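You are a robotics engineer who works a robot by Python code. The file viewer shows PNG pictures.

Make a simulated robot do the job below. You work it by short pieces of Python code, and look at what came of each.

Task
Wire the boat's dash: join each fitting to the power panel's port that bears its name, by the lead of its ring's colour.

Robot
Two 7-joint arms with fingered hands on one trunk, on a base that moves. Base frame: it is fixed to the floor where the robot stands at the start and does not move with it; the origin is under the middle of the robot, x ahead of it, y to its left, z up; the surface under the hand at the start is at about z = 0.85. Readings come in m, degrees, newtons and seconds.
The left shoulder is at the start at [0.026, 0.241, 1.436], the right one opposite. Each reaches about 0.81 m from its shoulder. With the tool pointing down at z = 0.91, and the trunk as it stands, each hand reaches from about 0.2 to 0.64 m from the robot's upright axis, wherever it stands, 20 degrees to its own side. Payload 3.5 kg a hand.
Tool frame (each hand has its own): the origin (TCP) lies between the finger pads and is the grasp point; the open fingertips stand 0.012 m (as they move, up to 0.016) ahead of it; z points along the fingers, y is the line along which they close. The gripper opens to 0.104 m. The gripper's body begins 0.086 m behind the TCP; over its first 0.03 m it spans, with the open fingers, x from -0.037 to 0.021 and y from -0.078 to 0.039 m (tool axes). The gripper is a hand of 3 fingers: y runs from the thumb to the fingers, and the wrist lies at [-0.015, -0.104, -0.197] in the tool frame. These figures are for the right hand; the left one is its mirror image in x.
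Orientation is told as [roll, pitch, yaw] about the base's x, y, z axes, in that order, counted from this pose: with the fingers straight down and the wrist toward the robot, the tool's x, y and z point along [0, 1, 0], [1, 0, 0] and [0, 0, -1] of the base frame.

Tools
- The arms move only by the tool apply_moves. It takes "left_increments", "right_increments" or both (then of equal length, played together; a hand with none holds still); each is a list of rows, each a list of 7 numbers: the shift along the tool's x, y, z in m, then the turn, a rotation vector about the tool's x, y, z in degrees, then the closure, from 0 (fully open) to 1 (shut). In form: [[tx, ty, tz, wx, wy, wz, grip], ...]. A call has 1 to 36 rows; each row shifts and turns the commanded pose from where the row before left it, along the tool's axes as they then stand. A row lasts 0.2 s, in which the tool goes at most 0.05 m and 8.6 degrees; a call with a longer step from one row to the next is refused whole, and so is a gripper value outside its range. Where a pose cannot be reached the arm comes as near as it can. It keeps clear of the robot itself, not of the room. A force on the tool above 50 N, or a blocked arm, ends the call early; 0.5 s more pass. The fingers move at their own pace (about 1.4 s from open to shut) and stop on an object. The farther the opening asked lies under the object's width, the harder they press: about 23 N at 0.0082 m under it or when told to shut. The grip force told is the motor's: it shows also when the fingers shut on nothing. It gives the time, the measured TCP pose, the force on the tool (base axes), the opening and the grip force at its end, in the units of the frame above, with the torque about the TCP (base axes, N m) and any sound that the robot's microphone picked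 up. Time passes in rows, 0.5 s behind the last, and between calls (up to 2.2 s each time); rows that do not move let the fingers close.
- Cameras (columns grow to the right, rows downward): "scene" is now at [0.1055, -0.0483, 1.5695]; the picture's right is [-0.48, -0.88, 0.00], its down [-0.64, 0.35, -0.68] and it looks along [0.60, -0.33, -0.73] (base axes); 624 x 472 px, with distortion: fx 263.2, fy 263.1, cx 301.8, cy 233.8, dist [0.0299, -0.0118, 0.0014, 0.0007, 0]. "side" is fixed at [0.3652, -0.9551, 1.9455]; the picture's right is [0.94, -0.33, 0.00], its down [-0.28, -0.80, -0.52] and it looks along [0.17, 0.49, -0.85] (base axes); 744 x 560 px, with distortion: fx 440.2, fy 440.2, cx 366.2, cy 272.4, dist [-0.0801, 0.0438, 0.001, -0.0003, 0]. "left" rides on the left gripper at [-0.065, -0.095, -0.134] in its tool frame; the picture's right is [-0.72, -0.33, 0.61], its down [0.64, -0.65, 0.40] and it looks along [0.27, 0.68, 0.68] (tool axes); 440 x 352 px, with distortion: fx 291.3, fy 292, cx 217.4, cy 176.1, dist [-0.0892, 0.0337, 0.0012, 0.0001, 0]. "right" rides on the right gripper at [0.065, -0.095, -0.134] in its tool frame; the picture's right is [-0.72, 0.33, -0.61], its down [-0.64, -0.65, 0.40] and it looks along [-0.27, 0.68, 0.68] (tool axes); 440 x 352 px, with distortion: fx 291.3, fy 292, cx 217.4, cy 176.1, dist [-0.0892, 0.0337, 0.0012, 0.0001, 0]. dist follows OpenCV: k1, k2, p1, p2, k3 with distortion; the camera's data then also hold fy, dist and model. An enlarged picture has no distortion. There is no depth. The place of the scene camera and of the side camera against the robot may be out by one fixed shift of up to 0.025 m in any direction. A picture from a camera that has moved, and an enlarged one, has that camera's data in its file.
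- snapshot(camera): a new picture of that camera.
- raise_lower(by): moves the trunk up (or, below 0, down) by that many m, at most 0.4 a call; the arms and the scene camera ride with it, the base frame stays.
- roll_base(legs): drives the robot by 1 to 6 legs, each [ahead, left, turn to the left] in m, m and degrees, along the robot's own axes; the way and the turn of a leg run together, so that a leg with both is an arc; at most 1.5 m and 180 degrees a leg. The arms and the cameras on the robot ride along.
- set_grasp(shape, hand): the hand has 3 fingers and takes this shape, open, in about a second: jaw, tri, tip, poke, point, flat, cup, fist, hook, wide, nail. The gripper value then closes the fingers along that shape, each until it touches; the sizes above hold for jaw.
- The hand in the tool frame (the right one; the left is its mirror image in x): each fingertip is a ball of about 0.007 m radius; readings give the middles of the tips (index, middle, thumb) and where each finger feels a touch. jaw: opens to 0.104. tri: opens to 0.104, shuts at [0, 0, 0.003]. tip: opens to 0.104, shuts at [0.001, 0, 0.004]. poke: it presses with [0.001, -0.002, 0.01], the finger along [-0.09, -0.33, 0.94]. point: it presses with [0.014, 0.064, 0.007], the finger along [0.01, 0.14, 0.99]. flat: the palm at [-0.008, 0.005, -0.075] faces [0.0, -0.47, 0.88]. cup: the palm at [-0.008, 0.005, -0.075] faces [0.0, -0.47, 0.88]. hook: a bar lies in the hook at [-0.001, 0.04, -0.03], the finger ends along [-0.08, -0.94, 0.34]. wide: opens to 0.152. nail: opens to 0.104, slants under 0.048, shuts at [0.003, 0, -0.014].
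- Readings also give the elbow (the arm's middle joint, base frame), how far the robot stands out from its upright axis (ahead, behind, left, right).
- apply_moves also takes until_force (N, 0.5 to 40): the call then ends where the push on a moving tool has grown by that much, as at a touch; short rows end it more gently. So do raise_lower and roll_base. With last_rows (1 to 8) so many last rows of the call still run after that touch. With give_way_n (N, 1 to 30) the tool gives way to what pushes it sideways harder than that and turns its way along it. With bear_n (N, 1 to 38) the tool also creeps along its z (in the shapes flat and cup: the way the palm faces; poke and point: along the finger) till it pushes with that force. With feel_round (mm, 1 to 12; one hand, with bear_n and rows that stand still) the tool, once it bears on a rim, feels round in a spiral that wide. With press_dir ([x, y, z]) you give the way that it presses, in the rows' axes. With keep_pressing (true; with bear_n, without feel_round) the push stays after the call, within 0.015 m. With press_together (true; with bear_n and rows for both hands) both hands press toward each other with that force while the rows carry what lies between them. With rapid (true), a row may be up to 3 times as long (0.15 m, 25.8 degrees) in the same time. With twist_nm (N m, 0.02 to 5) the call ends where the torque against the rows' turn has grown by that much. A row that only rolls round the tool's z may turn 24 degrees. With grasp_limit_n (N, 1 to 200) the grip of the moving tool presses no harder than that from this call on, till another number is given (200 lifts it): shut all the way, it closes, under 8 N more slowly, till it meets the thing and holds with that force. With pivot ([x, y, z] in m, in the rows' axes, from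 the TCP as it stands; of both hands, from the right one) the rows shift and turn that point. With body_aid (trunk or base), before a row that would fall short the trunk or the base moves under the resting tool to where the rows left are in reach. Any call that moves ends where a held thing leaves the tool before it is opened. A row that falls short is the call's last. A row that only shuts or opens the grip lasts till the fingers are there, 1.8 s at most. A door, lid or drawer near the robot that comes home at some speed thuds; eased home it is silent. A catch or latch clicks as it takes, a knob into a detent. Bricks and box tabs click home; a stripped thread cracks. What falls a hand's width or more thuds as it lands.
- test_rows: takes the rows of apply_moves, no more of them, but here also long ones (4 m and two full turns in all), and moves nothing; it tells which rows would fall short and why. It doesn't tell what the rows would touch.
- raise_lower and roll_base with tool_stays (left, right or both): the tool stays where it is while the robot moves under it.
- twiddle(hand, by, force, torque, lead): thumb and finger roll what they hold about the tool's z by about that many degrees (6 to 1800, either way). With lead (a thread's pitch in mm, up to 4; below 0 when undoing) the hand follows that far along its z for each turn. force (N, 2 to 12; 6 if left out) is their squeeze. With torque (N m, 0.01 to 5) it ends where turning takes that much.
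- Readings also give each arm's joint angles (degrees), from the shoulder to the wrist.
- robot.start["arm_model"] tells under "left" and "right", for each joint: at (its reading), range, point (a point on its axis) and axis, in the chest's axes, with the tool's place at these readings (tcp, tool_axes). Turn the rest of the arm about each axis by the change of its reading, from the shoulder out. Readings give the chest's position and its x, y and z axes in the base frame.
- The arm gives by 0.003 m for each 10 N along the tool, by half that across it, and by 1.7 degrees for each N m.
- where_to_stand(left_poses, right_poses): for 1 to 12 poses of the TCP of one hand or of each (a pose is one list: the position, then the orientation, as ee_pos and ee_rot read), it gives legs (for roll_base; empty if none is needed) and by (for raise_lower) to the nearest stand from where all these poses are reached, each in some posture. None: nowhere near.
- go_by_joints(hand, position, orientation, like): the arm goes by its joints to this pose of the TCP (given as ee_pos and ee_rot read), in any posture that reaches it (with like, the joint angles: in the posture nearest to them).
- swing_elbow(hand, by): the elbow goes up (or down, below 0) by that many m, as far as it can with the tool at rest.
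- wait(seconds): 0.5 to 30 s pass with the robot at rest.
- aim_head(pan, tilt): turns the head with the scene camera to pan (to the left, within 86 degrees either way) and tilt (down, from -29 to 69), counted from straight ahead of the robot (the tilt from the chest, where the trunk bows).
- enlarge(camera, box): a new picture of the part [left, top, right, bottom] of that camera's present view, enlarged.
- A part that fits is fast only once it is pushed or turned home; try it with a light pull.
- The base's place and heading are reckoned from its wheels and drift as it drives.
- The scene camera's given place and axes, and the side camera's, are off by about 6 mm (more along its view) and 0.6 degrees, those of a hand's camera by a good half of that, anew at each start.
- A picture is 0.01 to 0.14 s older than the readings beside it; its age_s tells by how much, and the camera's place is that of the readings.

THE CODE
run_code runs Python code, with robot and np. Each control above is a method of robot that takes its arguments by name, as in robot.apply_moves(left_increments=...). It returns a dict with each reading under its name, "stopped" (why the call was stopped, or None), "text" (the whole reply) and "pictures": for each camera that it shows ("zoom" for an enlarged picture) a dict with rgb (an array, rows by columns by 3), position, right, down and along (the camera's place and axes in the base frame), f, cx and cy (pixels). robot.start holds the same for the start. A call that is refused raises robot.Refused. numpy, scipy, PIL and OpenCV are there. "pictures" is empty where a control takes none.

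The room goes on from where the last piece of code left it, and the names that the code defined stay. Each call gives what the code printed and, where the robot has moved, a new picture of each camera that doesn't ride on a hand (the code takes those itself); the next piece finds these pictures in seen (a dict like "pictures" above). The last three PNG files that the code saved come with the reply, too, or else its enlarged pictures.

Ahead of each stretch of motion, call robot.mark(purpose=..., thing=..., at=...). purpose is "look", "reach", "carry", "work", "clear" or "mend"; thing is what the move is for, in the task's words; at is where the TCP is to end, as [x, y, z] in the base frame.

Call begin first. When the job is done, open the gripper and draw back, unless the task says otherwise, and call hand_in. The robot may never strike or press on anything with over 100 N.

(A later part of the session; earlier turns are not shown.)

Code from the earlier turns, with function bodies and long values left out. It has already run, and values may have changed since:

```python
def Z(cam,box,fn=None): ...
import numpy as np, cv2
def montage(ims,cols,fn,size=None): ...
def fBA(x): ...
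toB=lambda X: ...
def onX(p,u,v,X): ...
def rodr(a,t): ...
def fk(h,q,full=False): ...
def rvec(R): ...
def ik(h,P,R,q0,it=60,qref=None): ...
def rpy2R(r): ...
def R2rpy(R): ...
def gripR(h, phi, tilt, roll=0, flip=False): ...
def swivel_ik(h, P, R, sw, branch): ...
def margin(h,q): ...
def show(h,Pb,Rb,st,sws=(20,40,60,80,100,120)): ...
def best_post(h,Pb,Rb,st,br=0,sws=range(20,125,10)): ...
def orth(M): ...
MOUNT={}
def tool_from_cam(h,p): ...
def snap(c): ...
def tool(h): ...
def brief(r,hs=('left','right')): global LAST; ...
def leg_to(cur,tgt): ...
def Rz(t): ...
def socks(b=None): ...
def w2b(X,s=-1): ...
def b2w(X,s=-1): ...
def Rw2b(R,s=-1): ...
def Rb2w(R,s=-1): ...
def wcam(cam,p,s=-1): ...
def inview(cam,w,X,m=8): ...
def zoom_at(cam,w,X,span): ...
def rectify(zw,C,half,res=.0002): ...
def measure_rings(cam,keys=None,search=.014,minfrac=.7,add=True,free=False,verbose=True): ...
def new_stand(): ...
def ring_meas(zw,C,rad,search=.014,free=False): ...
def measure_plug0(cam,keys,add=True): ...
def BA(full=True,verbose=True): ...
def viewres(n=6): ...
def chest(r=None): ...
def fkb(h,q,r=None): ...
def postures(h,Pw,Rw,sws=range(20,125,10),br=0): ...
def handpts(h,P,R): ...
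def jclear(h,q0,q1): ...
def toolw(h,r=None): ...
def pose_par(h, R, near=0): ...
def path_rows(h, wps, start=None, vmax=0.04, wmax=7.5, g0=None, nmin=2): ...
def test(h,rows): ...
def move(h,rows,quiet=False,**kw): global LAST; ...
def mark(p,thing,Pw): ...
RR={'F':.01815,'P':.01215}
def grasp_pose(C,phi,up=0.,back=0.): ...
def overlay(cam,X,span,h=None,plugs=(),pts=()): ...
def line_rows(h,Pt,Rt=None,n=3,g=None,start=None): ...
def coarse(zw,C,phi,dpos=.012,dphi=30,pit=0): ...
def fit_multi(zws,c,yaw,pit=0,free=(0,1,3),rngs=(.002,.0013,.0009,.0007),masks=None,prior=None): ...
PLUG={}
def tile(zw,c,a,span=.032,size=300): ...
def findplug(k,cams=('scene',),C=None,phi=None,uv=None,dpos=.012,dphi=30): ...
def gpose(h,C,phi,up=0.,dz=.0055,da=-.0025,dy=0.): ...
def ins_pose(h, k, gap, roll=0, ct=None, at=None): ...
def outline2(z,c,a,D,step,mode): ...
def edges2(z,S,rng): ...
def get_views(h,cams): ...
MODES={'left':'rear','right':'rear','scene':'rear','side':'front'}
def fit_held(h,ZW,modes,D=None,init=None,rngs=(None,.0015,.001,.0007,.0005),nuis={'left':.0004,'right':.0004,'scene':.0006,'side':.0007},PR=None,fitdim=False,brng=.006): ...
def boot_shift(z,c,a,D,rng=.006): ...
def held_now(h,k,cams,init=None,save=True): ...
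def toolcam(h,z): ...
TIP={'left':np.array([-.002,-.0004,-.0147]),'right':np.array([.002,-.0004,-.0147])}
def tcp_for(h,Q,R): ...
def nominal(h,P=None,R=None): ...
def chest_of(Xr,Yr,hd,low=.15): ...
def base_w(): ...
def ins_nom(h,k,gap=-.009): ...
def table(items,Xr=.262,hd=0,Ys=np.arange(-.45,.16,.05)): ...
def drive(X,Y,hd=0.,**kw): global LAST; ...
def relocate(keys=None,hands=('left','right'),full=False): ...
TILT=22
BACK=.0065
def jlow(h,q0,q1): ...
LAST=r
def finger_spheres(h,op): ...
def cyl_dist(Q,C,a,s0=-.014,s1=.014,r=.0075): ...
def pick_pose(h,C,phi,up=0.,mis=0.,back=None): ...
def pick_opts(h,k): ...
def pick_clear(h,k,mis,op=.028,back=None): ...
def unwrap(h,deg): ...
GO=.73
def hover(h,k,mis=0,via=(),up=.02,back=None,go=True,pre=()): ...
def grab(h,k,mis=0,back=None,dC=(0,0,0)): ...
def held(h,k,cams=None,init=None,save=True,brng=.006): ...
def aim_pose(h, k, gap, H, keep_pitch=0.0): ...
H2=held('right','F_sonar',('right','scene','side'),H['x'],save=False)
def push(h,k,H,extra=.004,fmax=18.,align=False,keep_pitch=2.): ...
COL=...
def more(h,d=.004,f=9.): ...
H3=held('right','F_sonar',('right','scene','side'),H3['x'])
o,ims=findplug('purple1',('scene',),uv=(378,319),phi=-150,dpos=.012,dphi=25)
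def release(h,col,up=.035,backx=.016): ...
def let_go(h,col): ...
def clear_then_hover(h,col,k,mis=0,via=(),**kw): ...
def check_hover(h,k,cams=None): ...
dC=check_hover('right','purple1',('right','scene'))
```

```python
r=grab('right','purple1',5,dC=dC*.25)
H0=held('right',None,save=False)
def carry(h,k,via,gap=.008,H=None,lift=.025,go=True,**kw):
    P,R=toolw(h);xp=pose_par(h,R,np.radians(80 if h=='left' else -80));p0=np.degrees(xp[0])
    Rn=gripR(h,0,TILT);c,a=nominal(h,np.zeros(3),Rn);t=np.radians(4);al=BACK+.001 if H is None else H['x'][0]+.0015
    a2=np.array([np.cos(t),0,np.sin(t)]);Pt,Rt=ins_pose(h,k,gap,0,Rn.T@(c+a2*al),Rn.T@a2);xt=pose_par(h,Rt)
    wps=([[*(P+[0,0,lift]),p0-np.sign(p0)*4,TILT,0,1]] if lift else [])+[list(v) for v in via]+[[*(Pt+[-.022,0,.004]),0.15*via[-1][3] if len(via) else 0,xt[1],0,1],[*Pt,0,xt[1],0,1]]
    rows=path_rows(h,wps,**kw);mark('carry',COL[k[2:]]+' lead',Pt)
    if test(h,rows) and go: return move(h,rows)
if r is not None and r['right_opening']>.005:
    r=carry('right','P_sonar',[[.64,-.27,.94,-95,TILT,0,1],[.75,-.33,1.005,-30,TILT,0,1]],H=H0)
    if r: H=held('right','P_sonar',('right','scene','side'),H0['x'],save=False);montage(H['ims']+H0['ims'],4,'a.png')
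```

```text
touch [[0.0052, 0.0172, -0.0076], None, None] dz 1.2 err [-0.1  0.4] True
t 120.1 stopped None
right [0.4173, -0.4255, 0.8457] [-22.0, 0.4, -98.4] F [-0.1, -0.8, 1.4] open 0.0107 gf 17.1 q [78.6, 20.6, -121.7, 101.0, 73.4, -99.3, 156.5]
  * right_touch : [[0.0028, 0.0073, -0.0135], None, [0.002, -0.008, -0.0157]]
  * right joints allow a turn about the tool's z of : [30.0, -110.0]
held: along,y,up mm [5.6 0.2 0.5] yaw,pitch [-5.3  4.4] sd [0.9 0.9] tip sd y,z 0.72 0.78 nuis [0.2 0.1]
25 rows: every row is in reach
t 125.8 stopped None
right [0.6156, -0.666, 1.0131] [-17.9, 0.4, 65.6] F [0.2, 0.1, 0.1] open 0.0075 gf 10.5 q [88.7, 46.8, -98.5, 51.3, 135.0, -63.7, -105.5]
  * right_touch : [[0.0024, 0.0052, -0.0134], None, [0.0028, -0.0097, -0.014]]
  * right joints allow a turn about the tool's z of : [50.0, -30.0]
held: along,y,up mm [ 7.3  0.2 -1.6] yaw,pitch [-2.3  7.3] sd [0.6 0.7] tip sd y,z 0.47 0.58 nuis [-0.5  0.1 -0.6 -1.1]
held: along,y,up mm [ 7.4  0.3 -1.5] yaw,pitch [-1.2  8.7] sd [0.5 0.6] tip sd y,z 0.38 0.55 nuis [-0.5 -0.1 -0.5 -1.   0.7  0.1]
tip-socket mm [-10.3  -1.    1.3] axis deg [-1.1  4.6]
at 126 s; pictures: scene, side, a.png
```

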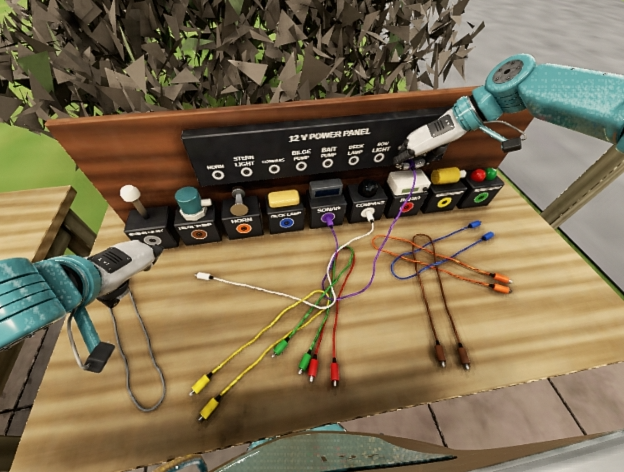

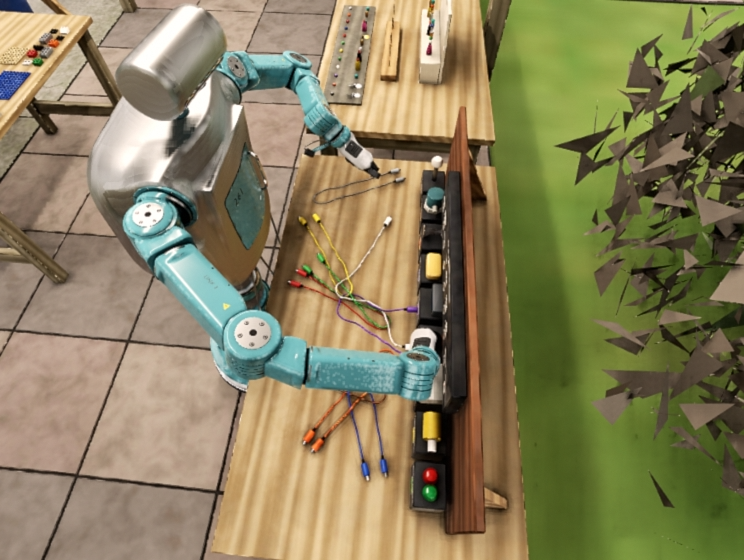

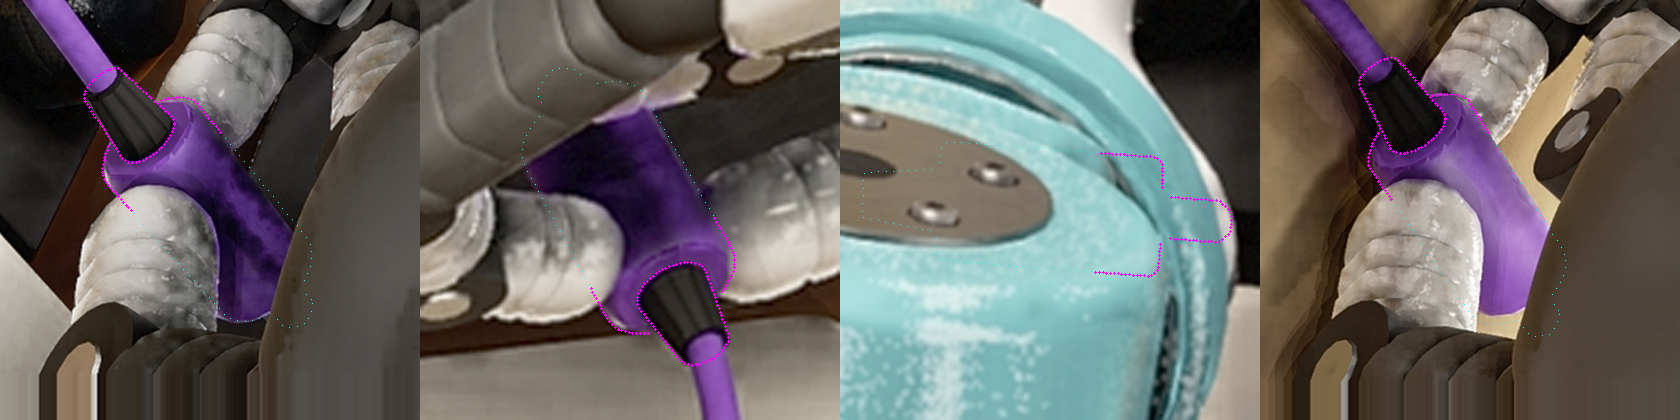

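```python
def fix_pose(h,z,P,R):
    z=dict(z);Rb=Rw2b(R);z['position']=w2b(P)+Rb@MOUNT[h][0];z['right'],z['down'],z['along']=(Rb@MOUNT[h][1]).T;return z
def local_shift(cam,near,PR=None,nmax=3):
    p=snap(cam)
    if PR: p=fix_pose(cam,p,*PR)
    w=wcam(cam,p);S=socks();A=np.eye(3)/.0012**2;b=np.zeros(3);used=[];tries=0
    for k in sorted(S,key=lambda k:np.linalg.norm(S[k]-near)):
        if np.linalg.norm(S[k]-near)>.3 or len(used)>=nmax or tries>=7: break
        v=S[k]-w['position']
        if inview(cam,w,S[k],8) is None or v[0]/np.linalg.norm(v)<.28: continue
        tries+=1;z=zoom_at(cam,w,S[k],.065)
        if PR: z=fix_pose(cam,z,*PR)
        m=ring_meas(wcam(cam,z),S[k],RR[k[0]],.009 if PR else .005)
        if m is None or m[2]<.6: continue
        d=m[0]-w['position'];d/=np.linalg.norm(d);Pj=np.eye(3)-np.outer(d,d);sg=.00015+.002*np.linalg.norm(S[k]-near)
        A+=Pj/sg**2;b+=Pj@(S[k]-m[0])/sg**2;used.append(k)
    t=np.linalg.solve(A,b);print('  ',cam,'shift',np.round(t*1000,1),used);return t
def get_views(h,cams,near=None):
    P,R=toolw(h)
    if near is not None: P=P+local_shift(h,near,(P,R))
    Cg,a=nominal(h,P,R);ZW={}
    for c in cams:
        w=wcam(c,snap(c))
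        if inview(c,w,Cg) is None: continue
        z=zoom_at(c,w,Cg+a*(.001 if c!='side' else .012),.055)
        ZW[c]=wcam(c,fix_pose(h,z,P,R) if c==h else z)
        if c=='scene' and near is not None: ZW[c]['position']=ZW[c]['position']+local_shift(c,near)
    return ZW,(P,R)
def held(h,k,cams=None,init=None,save=True,brng=.006,loc=True):
    ZW,PR=get_views(h,cams or (h,),socks()[k] if (k and loc) else None);x=np.array([BACK,0,0,0,0]) if init is None else init[:5]
    rear={c:z for c,z in ZW.items() if MODES[c]=='rear'}
    c,a,ims,x=fit_held(h,rear,MODES,PR=PR,init=x,brng=brng)
    if len(rear)<len(ZW): c,a,ims,x=fit_held(h,ZW,MODES,PR=PR,init=x[:5],rngs=(.002,.0012,.0008,.0005))
    if k: print('tip-socket mm',np.round((c+a*.023-socks()[k])*1000,1),'axis deg',np.round(np.degrees([np.arctan2(a[1],a[0]),np.arcsin(a[2])]),1))
    if save: montage(ims,3,'a.png')
    P,R=PR;return dict(c=c,a=a,PR=PR,ct=R.T@(c-P),at=R.T@a,x=x,ims=ims)
H=held('right','P_sonar',('right','scene'),H['x'])
z=Z('scene',[350,110,470,200],'b.png')
```

```text
right shift [ 1.3 -0.2  0.3] ['F_radio', 'F_compass', 'P_bait']
   scene shift [-0.3 -0.3 -0.1] ['P_bow', 'P_deck', 'F_radio']
held: along,y,up mm [ 6.4 -0.2 -1.3] yaw,pitch [-1.7  7.7] sd [0.7 0.6] tip sd y,z 0.49 0.58 nuis [ 0.   0.3 -0.1  0.1]
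tip-socket mm [-9.4 -1.5  0.9] axis deg [-1.7  3.5]
at 126 s; pictures: a.png, b.png
```

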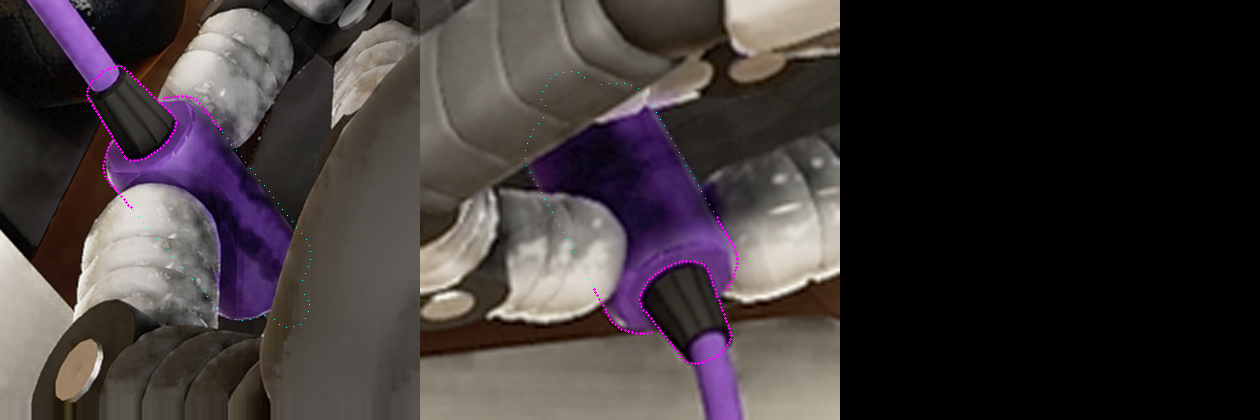

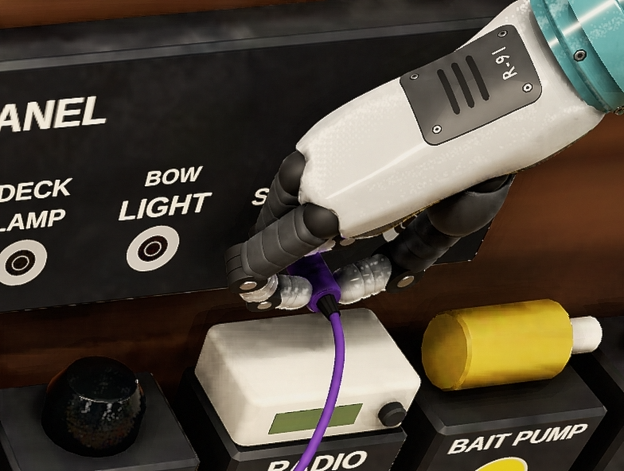

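```python
r=push('right','P_sonar',H,extra=.0068,fmax=17.,align=True)
H2=held('right','P_sonar',('right','scene'),H['x'],loc=False)
```

```text
t 128.6 stopped None
right [0.6367, -0.6744, 1.0132] [-16.4, 0.2, 67.3] F [-12.6, 6.2, -1.8] open 0.0084 gf 22.6 q [86.8, 33.4, -95.8, 25.3, 136.8, -76.0, -114.2]
  * right_touch : [[0.0039, 0.0044, -0.0133], None, [0.0047, -0.009, -0.0157]]
  * right joints allow a turn about the tool's z of : [60.0, 0.0]
  * heard : snap
F [-14.    0.4  -1.8] heard snap
held: along,y,up mm [ 3.8 -0.1 -0.7] yaw,pitch [-4.   7.1] sd [0.6 0.6] tip sd y,z 0.47 0.56 nuis [-0.2  0.  -0.1 -0.6]
tip-socket mm [ 9.2 -0.5  0.7] axis deg [-2.1  1.4]
at 129 s; pictures: scene, side, a.png
```

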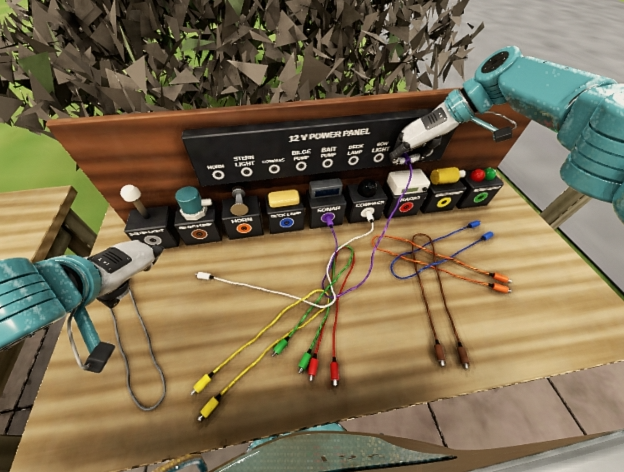

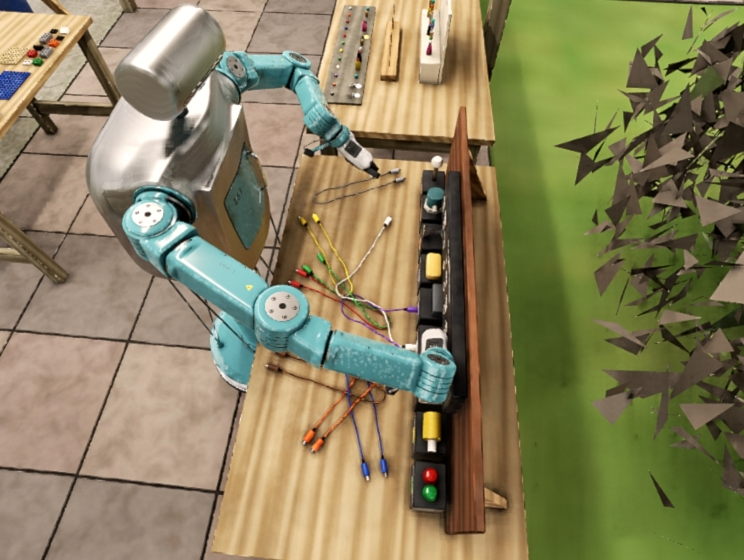

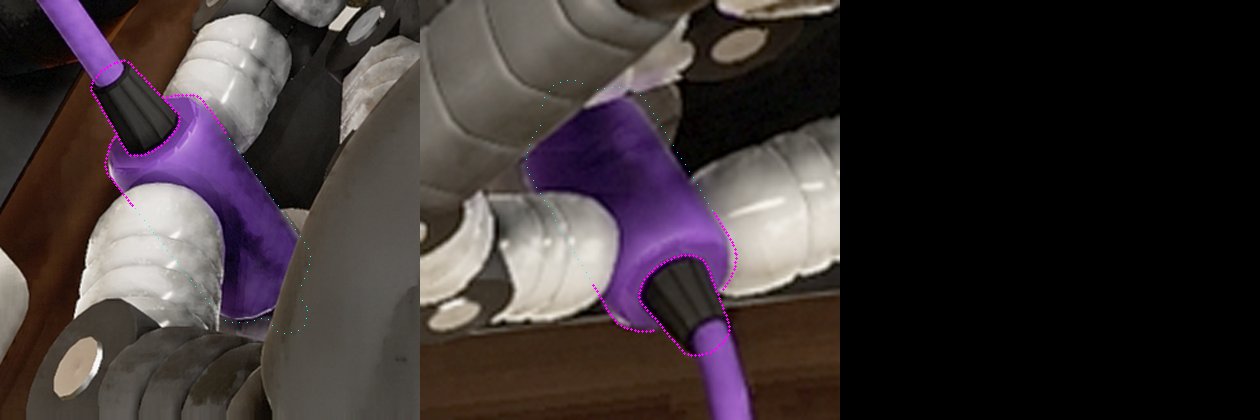

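```python
ims=[]
for k in ('blue1','blue2','orange1','orange2','brown1','brown2'):
    o,im=findplug(k,('scene',),dpos=.008,dphi=12);ims+=im
montage(ims,6,'b.png')
pick_opts('right','blue1');pick_opts('right','blue2')
z=Z('scene',[240,190,520,400],'a.png')
```

```text
blue1 scene [ 0.7247 -0.5686  0.8577] -69.7 score 0.95 err 0.17
blue2 scene [ 0.7671 -0.5576  0.8577] -76.2 score 0.91 err 0.28
orange1 scene [ 0.5853 -0.5076  0.8577] -120.0 score 0.97 err 0.16
orange2 scene [ 0.6085 -0.525   0.8577] -124.3 score 0.98 err 0.28
brown1 scene [ 0.4801 -0.3063  0.8577] 166.2 score 0.96 err 0.1
brown2 scene [ 0.4682 -0.3478  0.8577] 166.5 score 0.91 err 0.16
blue1 mis -20 clear (-6.0, 'blue2') margin 66
blue1 mis -10 clear (-6.5, 'blue2') margin 68
blue1 mis 0 clear (-6.1, 'blue2') margin 70
blue1 mis 10 clear (-3.0, 'blue2') margin 65
blue1 mis 20 clear (2.9, 'blue2') margin 59
blue2 mis -20 clear (-0.8, 'wall') margin 67
blue2 mis -10 clear (-5.7, 'blue1') margin 66
blue2 mis 0 clear (-8.2, 'blue1') margin 64
blue2 mis 10 clear (-8.3, 'blue1') margin 60
blue2 mis 20 clear (-8.2, 'blue1') margin 54
at 129 s; pictures: b.png, a.png
```

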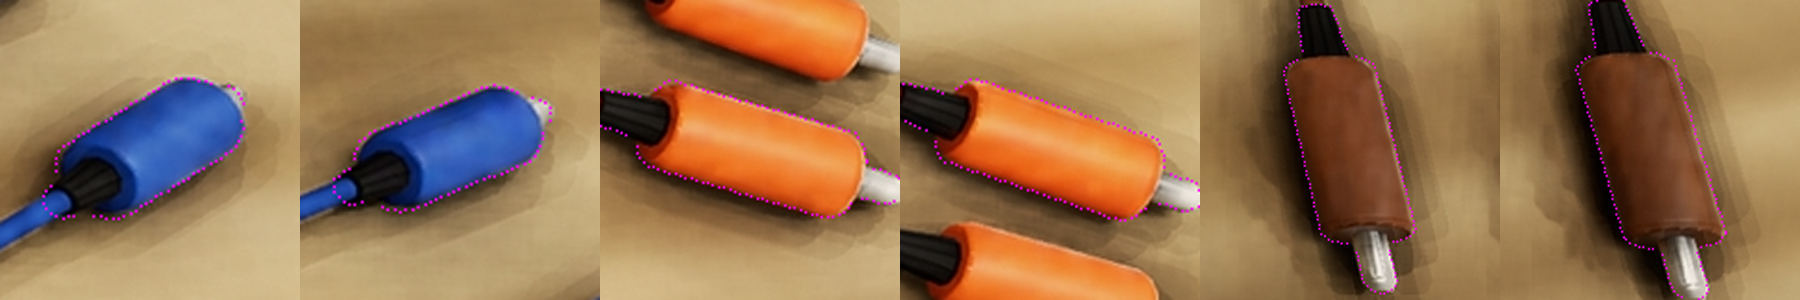

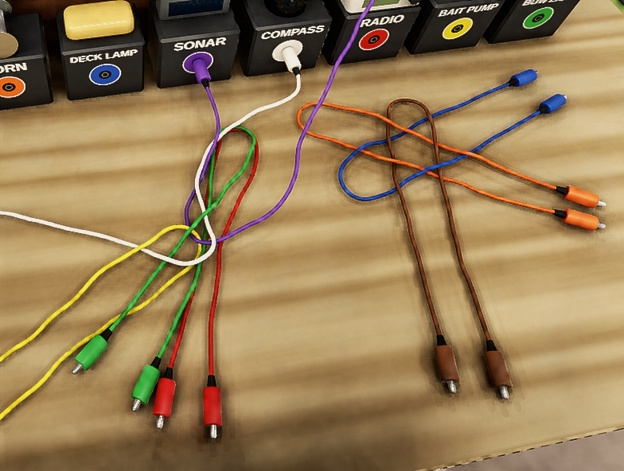

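```python
GREL=.78
def release(h,col,up=.03,backx=.018):
    P,R=toolw(h);F=Rb2w(np.array(LAST[h+'_wrist_force']));d=np.array([min(0,F[0])*.00033,0,0])
    xp=pose_par(h,R,np.radians(80 if h=='left' else -80))
    pre=[[*[float(v) for v in R.T@d],0,0,0,1.],[0,0,0,0,0,0,GREL]]
    return pre,[*(P+[-backx,0,up]),np.degrees(xp[0]),xp[1],xp[2],GREL]
def hover(h,k,mis=0,via=(),up=.02,back=None,go=True,gopen=None):
    C,ph=PLUG[k];phd=unwrap(h,np.degrees(ph)+mis);g=gopen or GO
    G1,_=pick_pose(h,C,ph,up,mis,back);G2,_=pick_pose(h,C,ph,up+.045,mis,back)
    rows=path_rows(h,[list(v) for v in via]+[[*G2,phd,TILT,0,g],[*G1,phd,TILT,0,g]])
    mark('reach',k[:-1]+' lead',pick_pose(h,C,ph,0,mis,back)[0])
    if test(h,rows) and go:
        r=move(h,rows);print('err',np.round((toolw(h)[0]-G1)*1000,1));return r
print(pick_clear('right','blue1',21,back=.0055))
r=clear_then_hover('right','purple','blue1',21,via=[[.78,-.46,1.02,-25,TILT,0,GO]],back=.0055)
dC=check_hover('right','blue1',('right','side'))
```

```text
(2.7, 'blue2')
13 rows: every row is in reach
t 133.1 stopped None
right [0.4188, -0.8085, 0.8656] [-22.3, 0.0, 17.0] F [-0.1, -0.4, -0.6] open 0.0274 gf 0.2 q [61.2, 73.8, -96.0, 67.7, 149.4, -19.0, -102.6]
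  * right joints allow a turn about the tool's z of : [50.0, -70.0]
err [ 0.3  0.6 -0. ]
blue1 right [ 0.7225 -0.5699  0.8577] -70.4 score 0.57 err 0.17
blue1 side [ 0.7248 -0.5694  0.8577] -70.6 score 0.77 err 0.17
hand cam - planned [-2.2 -1.3  0. ] -0.7
at 133 s; pictures: scene, side, a.png
```

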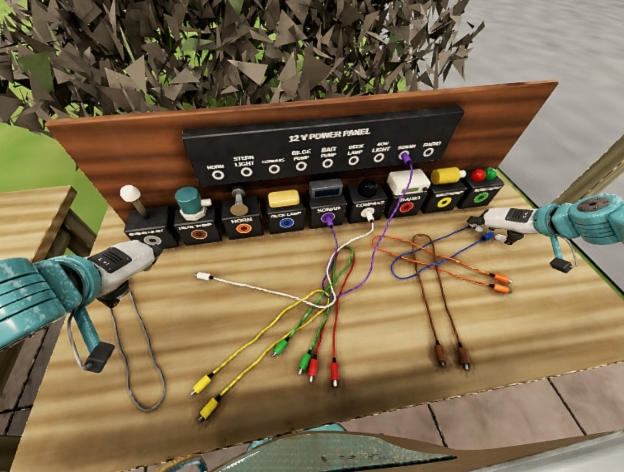

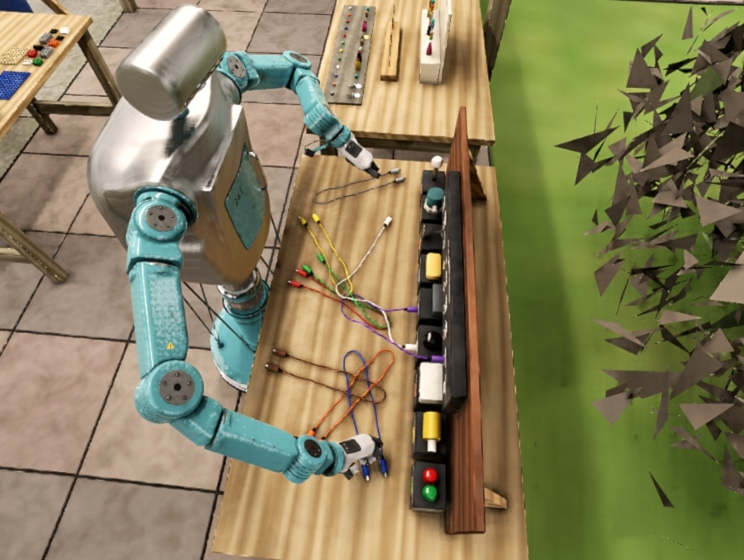

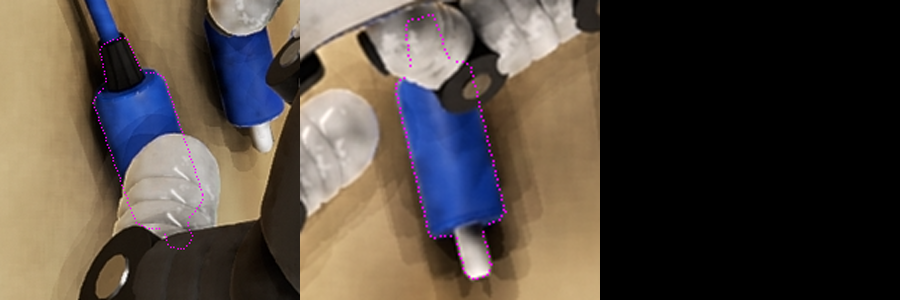

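```python
r=grab('right','blue1',21,back=.0055,dC=dC*.3)
H0=held('right',None,save=False)
if r is not None and r['right_opening']>.005:
    P,R=toolw('right');mark('carry','blue lead',ins_nom('right','F_deck',.008)[0])
    rows=path_rows('right',[[*(P+[0,0,.025]),-47,TILT,0,1],[.70,-.45,.94,-30,TILT,0,1],[.69,-.24,.95,-10,TILT,0,1]],vmax=.03)
    if test('right',rows): r=move('right',rows)
    H=held('right',None,init=H0['x'],save=False);montage(H['ims']+H0['ims'],4,'a.png')
z=Z('scene',[240,190,520,400],'b.png')
```

```text
touch [[0.0057, 0.0172, -0.0068], None, None] dz 1.1 err [ 1.  -0.1] True
t 136.7 stopped None
right [0.4203, -0.8169, 0.846] [-22.0, 0.2, 16.8] F [0.3, 0.5, 0.1] open 0.0103 gf 9.9 q [52.7, 70.0, -85.8, 60.5, 148.1, -22.2, -104.5]
  * right_touch : [[0.0035, 0.0071, -0.0148], None, [0.0024, -0.0089, -0.0144]]
  * right joints allow a turn about the tool's z of : [50.0, -50.0]
held: along,y,up mm [ 3.2 -0.   0.3] yaw,pitch [-8.9  4.9] sd [0.8 0.8] tip sd y,z 0.68 0.76 nuis [0.1 0.1]
15 rows: every row is in reach
t 140.2 stopped None
right [0.5216, -0.5027, 0.952] [-22.0, 0.1, 55.7] F [0.2, 0.2, -0.3] open 0.0099 gf 9.9 q [70.1, 69.0, -90.7, 115.7, 77.0, -31.1, -41.5]
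  * right_touch : [[0.0038, 0.0064, -0.0123], None, [0.0018, -0.0093, -0.0141]]
  * right joints allow a turn about the tool's z of : [10.0, -210.0]
held: along,y,up mm [ 3.1 -0.1 -0.6] yaw,pitch [-6.5  7.5] sd [0.8 0.9] tip sd y,z 0.67 0.8 nuis [-0.   0.1]
at 141 s; pictures: scene, side, a.png, b.png
```

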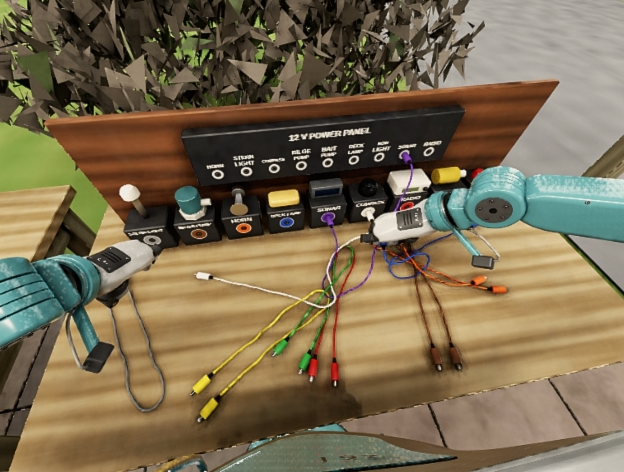

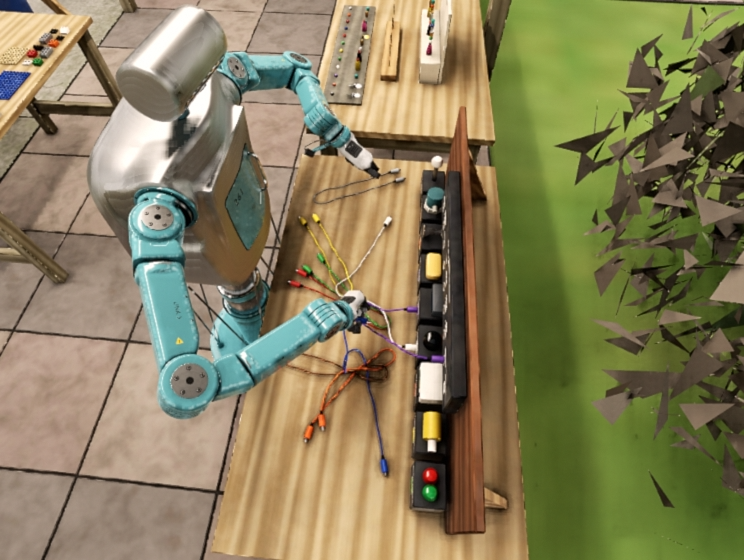

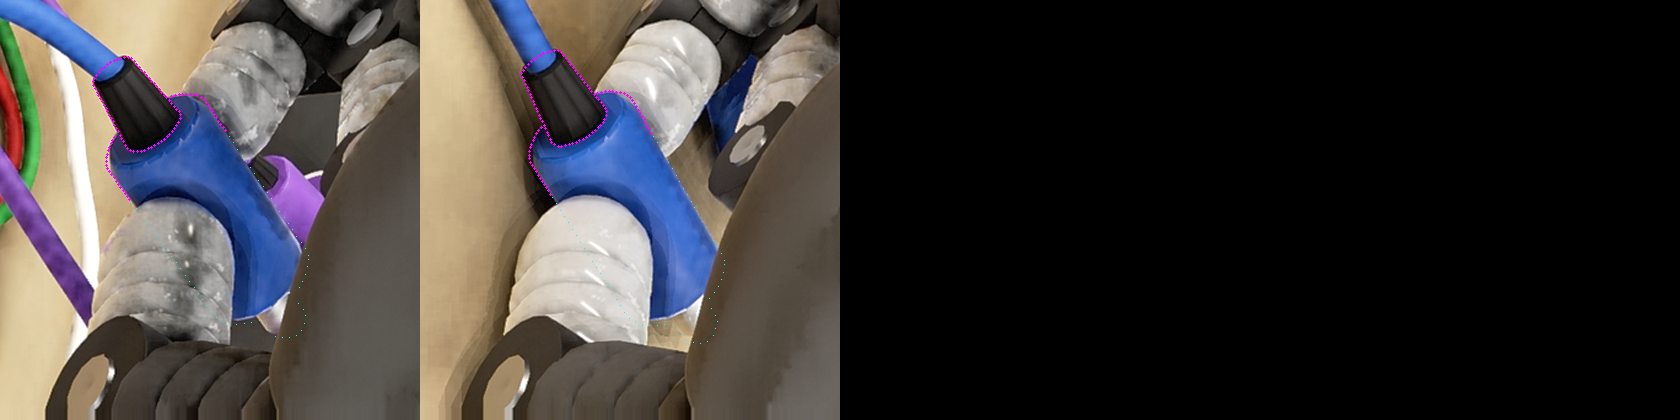

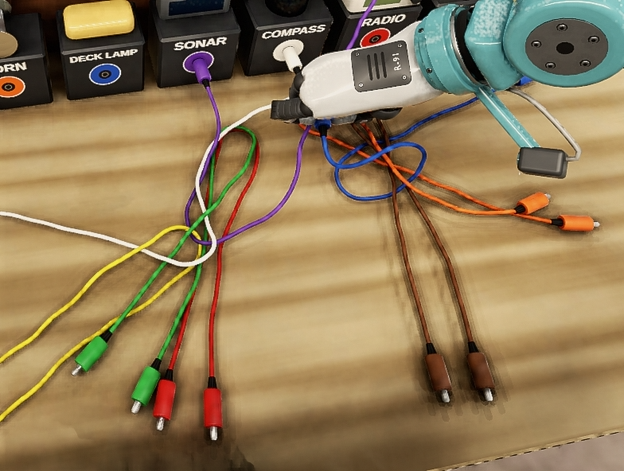

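```python
r=carry('right','F_deck',[[.72,-.12,.93,-3,TILT,0,1]],H=dict(x=[.002]),lift=0,vmax=.025)
H=held('right','F_deck',('right','scene'),H['x'])
z=Z('scene',[240,190,520,400],'b.png')
```

```text
13 rows: every row is in reach
t 146.3 stopped None
right [0.6984, -0.378, 0.879] [-17.9, 0.1, 64.9] F [0.5, 1.1, -0.5] open 0.0084 gf 10.2 q [67.5, 23.3, -87.4, 69.1, 90.4, -36.9, -59.9]
  * right_touch : [[0.0025, 0.0056, -0.0128], None, [0.0025, -0.0084, -0.0133]]
  * right joints allow a turn about the tool's z of : [10.0, -50.0]
   right shift [-0.   0.2  0.5] ['F_bilge']
   scene shift [-0.3 -0.2  0.1] ['F_horn', 'F_sonar', 'P_compass']
held: along,y,up mm [ 3.2 -0.  -1. ] yaw,pitch [ 0.1 11. ] sd [0.5 0.7] tip sd y,z 0.45 0.76 nuis [-0.1  0.2 -0.3 -0.1]
tip-socket mm [-8.7  1.1  2.2] axis deg [-0.4  6.7]
at 148 s; pictures: scene, side, a.png, b.png
```

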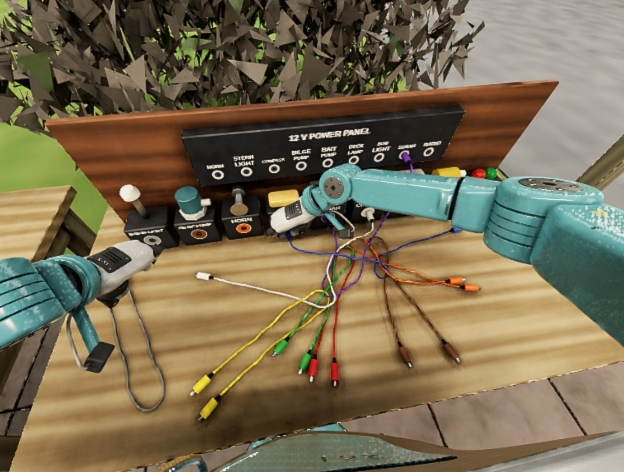

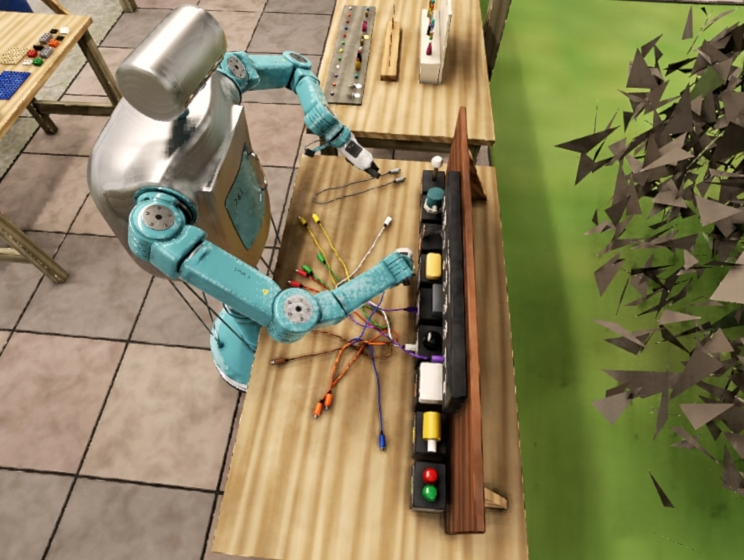

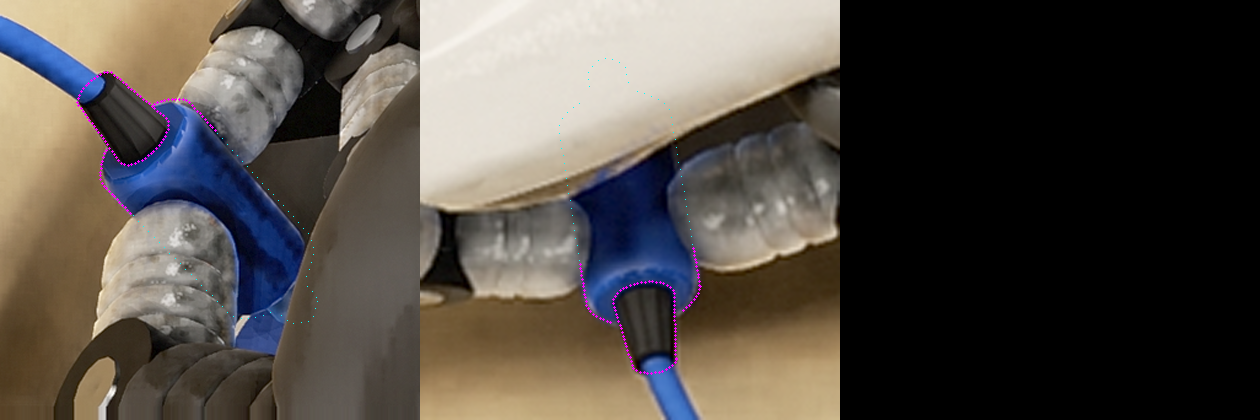

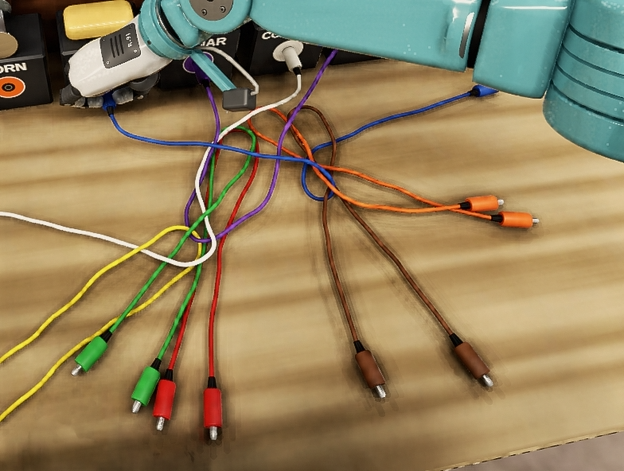

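```python
r=push('right','F_deck',H,extra=.0068,fmax=17.,align=True,keep_pitch=4.)
H2=held('right','F_deck',('right','scene'),H['x'],loc=False,save=False)
o,ims=findplug('blue2',('side',),uv=(382,440),phi=-78,dpos=.01,dphi=20);montage(H2['ims']+ims,3,'a.png');pick_opts('right','blue2')
z=Z('side',[260,290,420,460],'b.png')
```

```text
t 151.0 stopped None
right [0.7129, -0.3852, 0.8781] [-14.9, 0.2, 66.0] F [-13.1, 7.4, -1.9] open 0.0085 gf 22.7 q [67.1, 18.1, -83.3, 57.2, 97.9, -43.4, -70.7]
  * right_touch : [[0.0022, 0.006, -0.0111], None, [0.0067, -0.0082, -0.0139]]
  * right joints allow a turn about the tool's z of : [20.0, -30.0]
F [-15.    1.3  -1.9] heard None
held: along,y,up mm [-1.3  0.2 -0.7] yaw,pitch [-3.1 16.9] sd [0.5 0.7] tip sd y,z 0.47 0.77 nuis [-0.1 -0.1  0.  -0.2]
tip-socket mm [3.9 0.3 1.6] axis deg [-2.4  9.3]
blue2 side [ 0.7582 -0.4985  0.8574] -83.3 score 0.97 err 0.18
blue2 mis -20 clear (7.5, 'wall') margin 61
blue2 mis -10 clear (7.6, 'wall') margin 63
blue2 mis 0 clear (9.3, 'wall') margin 63
blue2 mis 10 clear (12.7, 'wall') margin 65
blue2 mis 20 clear (17.5, 'wall') margin 68
at 153 s; pictures: scene, side, a.png, b.png
```

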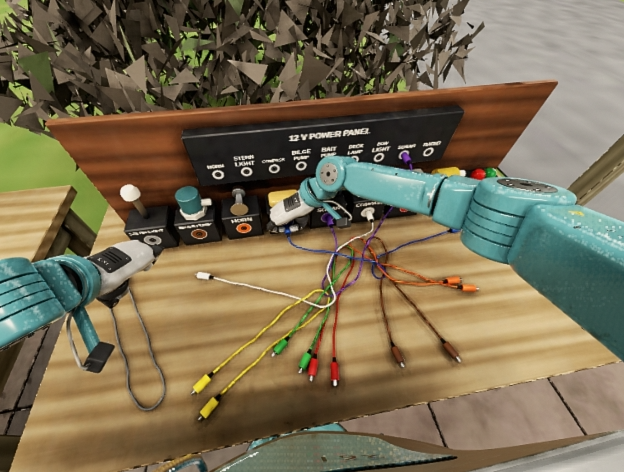

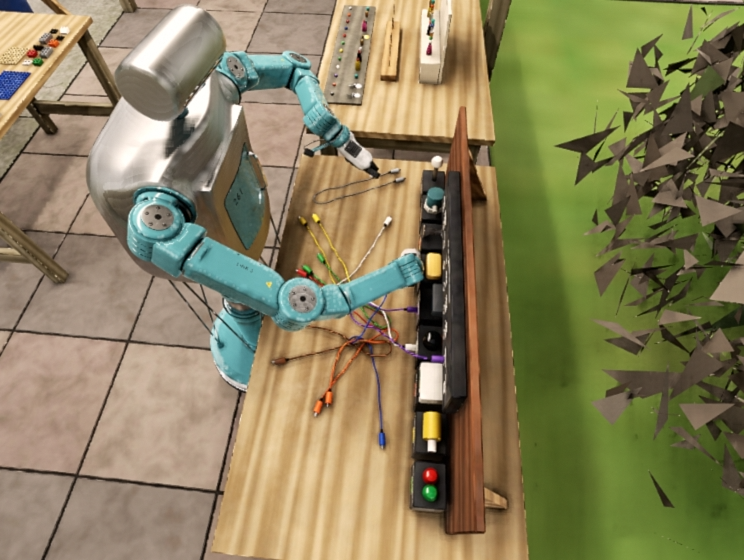

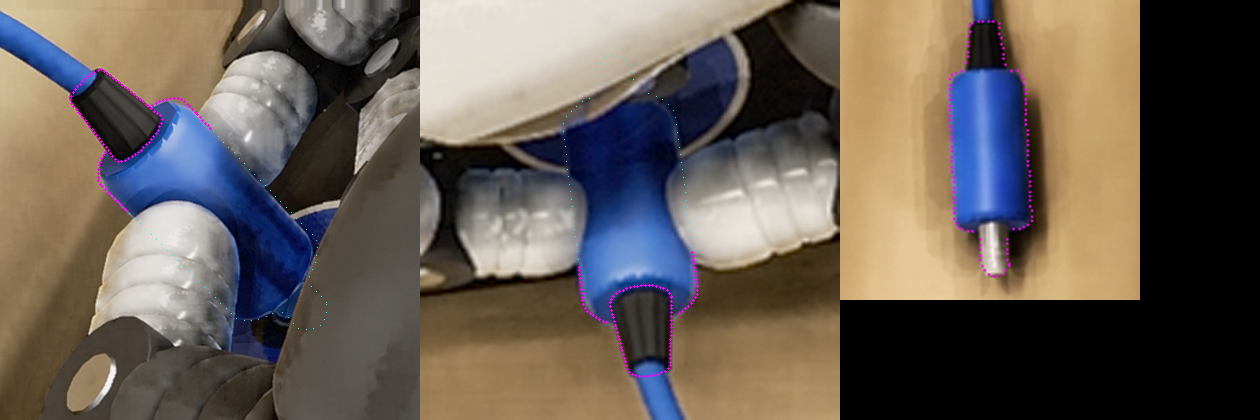

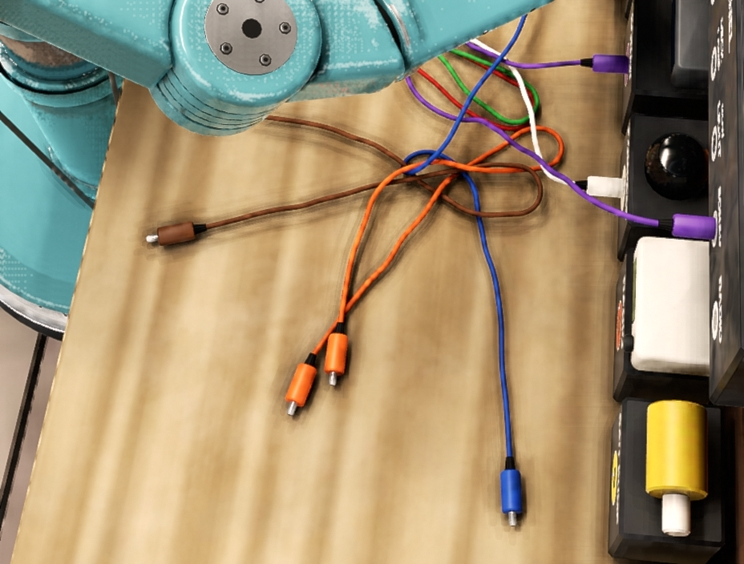

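```python
P,R=toolw('right');Q=P+R@TIP['right'];xp=pose_par('right',R)
R2=gripR('right',xp[0]+np.radians(0),24,0);Q2=Q+[-.0025,-.0005,.0026];P2=tcp_for('right',Q2,R2)
mark('mend','blue lead',P2+[.007,0,0])
r=move('right',line_rows('right',P2,R2,4,start=(P,R)));print(Rb2w(np.array(r['right_wrist_force'])))
H3=held('right','F_deck',('right','scene'),H2['x'])
```

```text
t 154.8 stopped None
right [0.7127, -0.3873, 0.8783] [-24.0, 0.0, 66.0] F [-8.0, 6.3, -5.4] open 0.0086 gf 22.7 q [67.7, 23.5, -88.7, 68.8, 88.2, -31.9, -62.3]
  * right_touch : [[0.0012, 0.006, -0.01], None, [0.004, -0.0085, -0.0142]]
  * right joints allow a turn about the tool's z of : [10.0, -60.0]
[-9.8916  2.4181 -5.4   ]
   right shift [ 0.6 -0.   0.8] ['F_bilge']
   scene shift [-0.2 -0.3 -0. ] ['F_horn', 'F_sonar', 'P_compass']
held: along,y,up mm [ 0.5  0.2 -0.7] yaw,pitch [-0.9  6.2] sd [0.5 0.7] tip sd y,z 0.47 0.73 nuis [-0.2 -0.  -0.4 -0.4]
tip-socket mm [ 4.  -0.9  1.2] axis deg [-0.4  8.1]
at 155 s; pictures: scene, side, a.png
```

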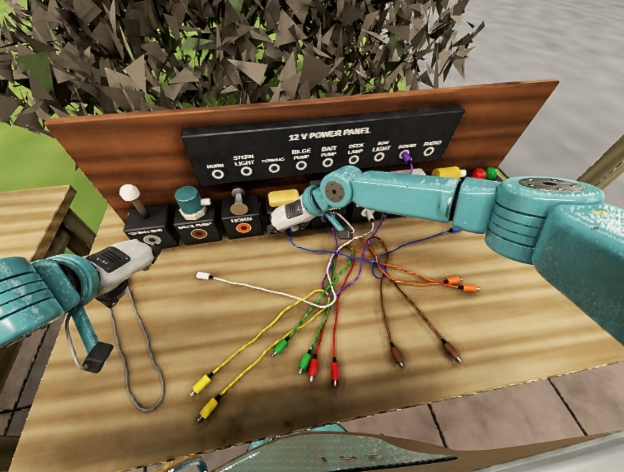

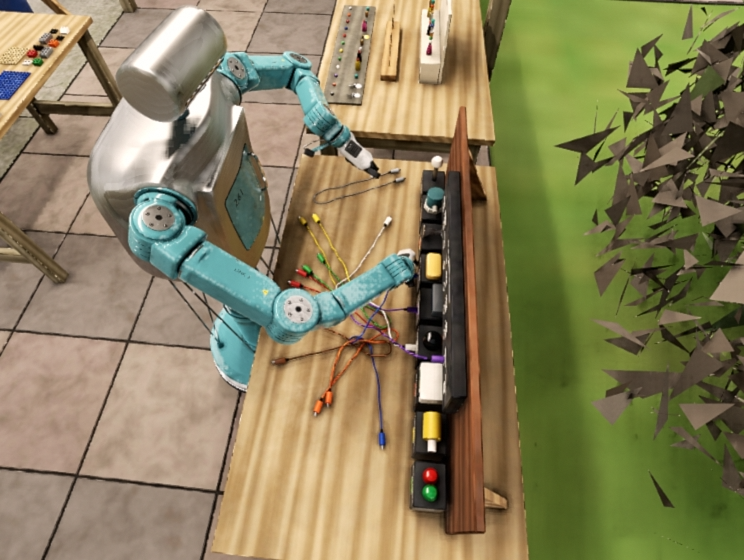

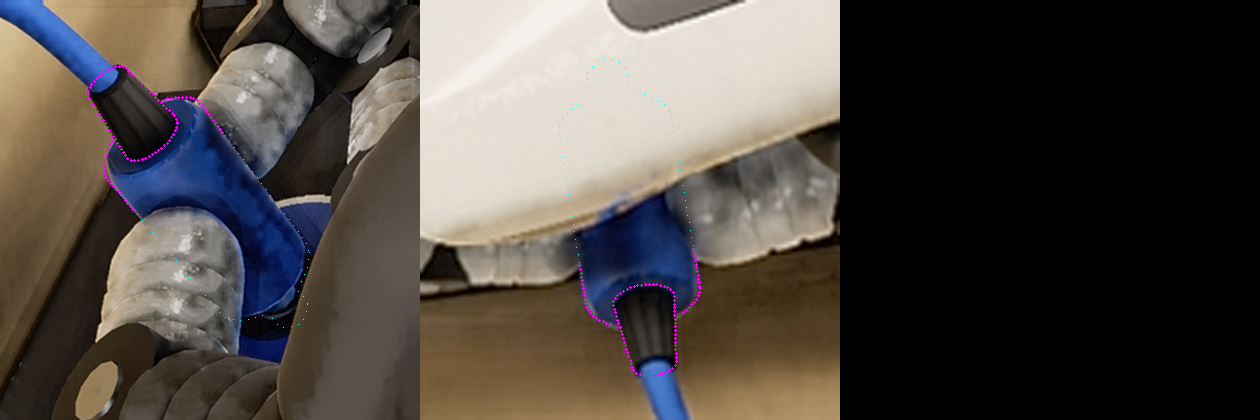

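```python
P,R=toolw('right')
r=move('right',line_rows('right',P+[-.004,.0005,0],R,2,start=(P,R)));print(Rb2w(np.array(r['right_wrist_force'])),r['right_torque'])
H4=held('right','F_deck',('right','scene'),H3['x'])
```

```text
t 155.6 stopped None
right [0.712, -0.3876, 0.8788] [-24.3, 0.0, 65.9] F [-3.2, 2.6, -4.2] open 0.0086 gf 22.9 q [67.7, 24.0, -88.8, 69.7, 87.5, -31.6, -61.4]
  * right_touch : [[0.0001, 0.0065, -0.0096], None, [0.0037, -0.0081, -0.0145]]
  * right joints allow a turn about the tool's z of : [10.0, -60.0]
[-3.9898  1.04   -4.2   ] [-0.02, 0.03, 0.0]
   right shift [-0.2  0.3  0.6] ['F_bilge']
   scene shift [-0.  -0.2 -0.2] ['F_horn', 'P_compass', 'P_bilge']
held: along,y,up mm [ 0.9 -0.1 -0.3] yaw,pitch [0.7 5. ] sd [0.5 0.6] tip sd y,z 0.47 0.68 nuis [-0.1  0.1 -0.2 -0.2]
tip-socket mm [ 4.3 -1.   1.8] axis deg [1.  7.2]
at 156 s; pictures: scene, side, a.png
```

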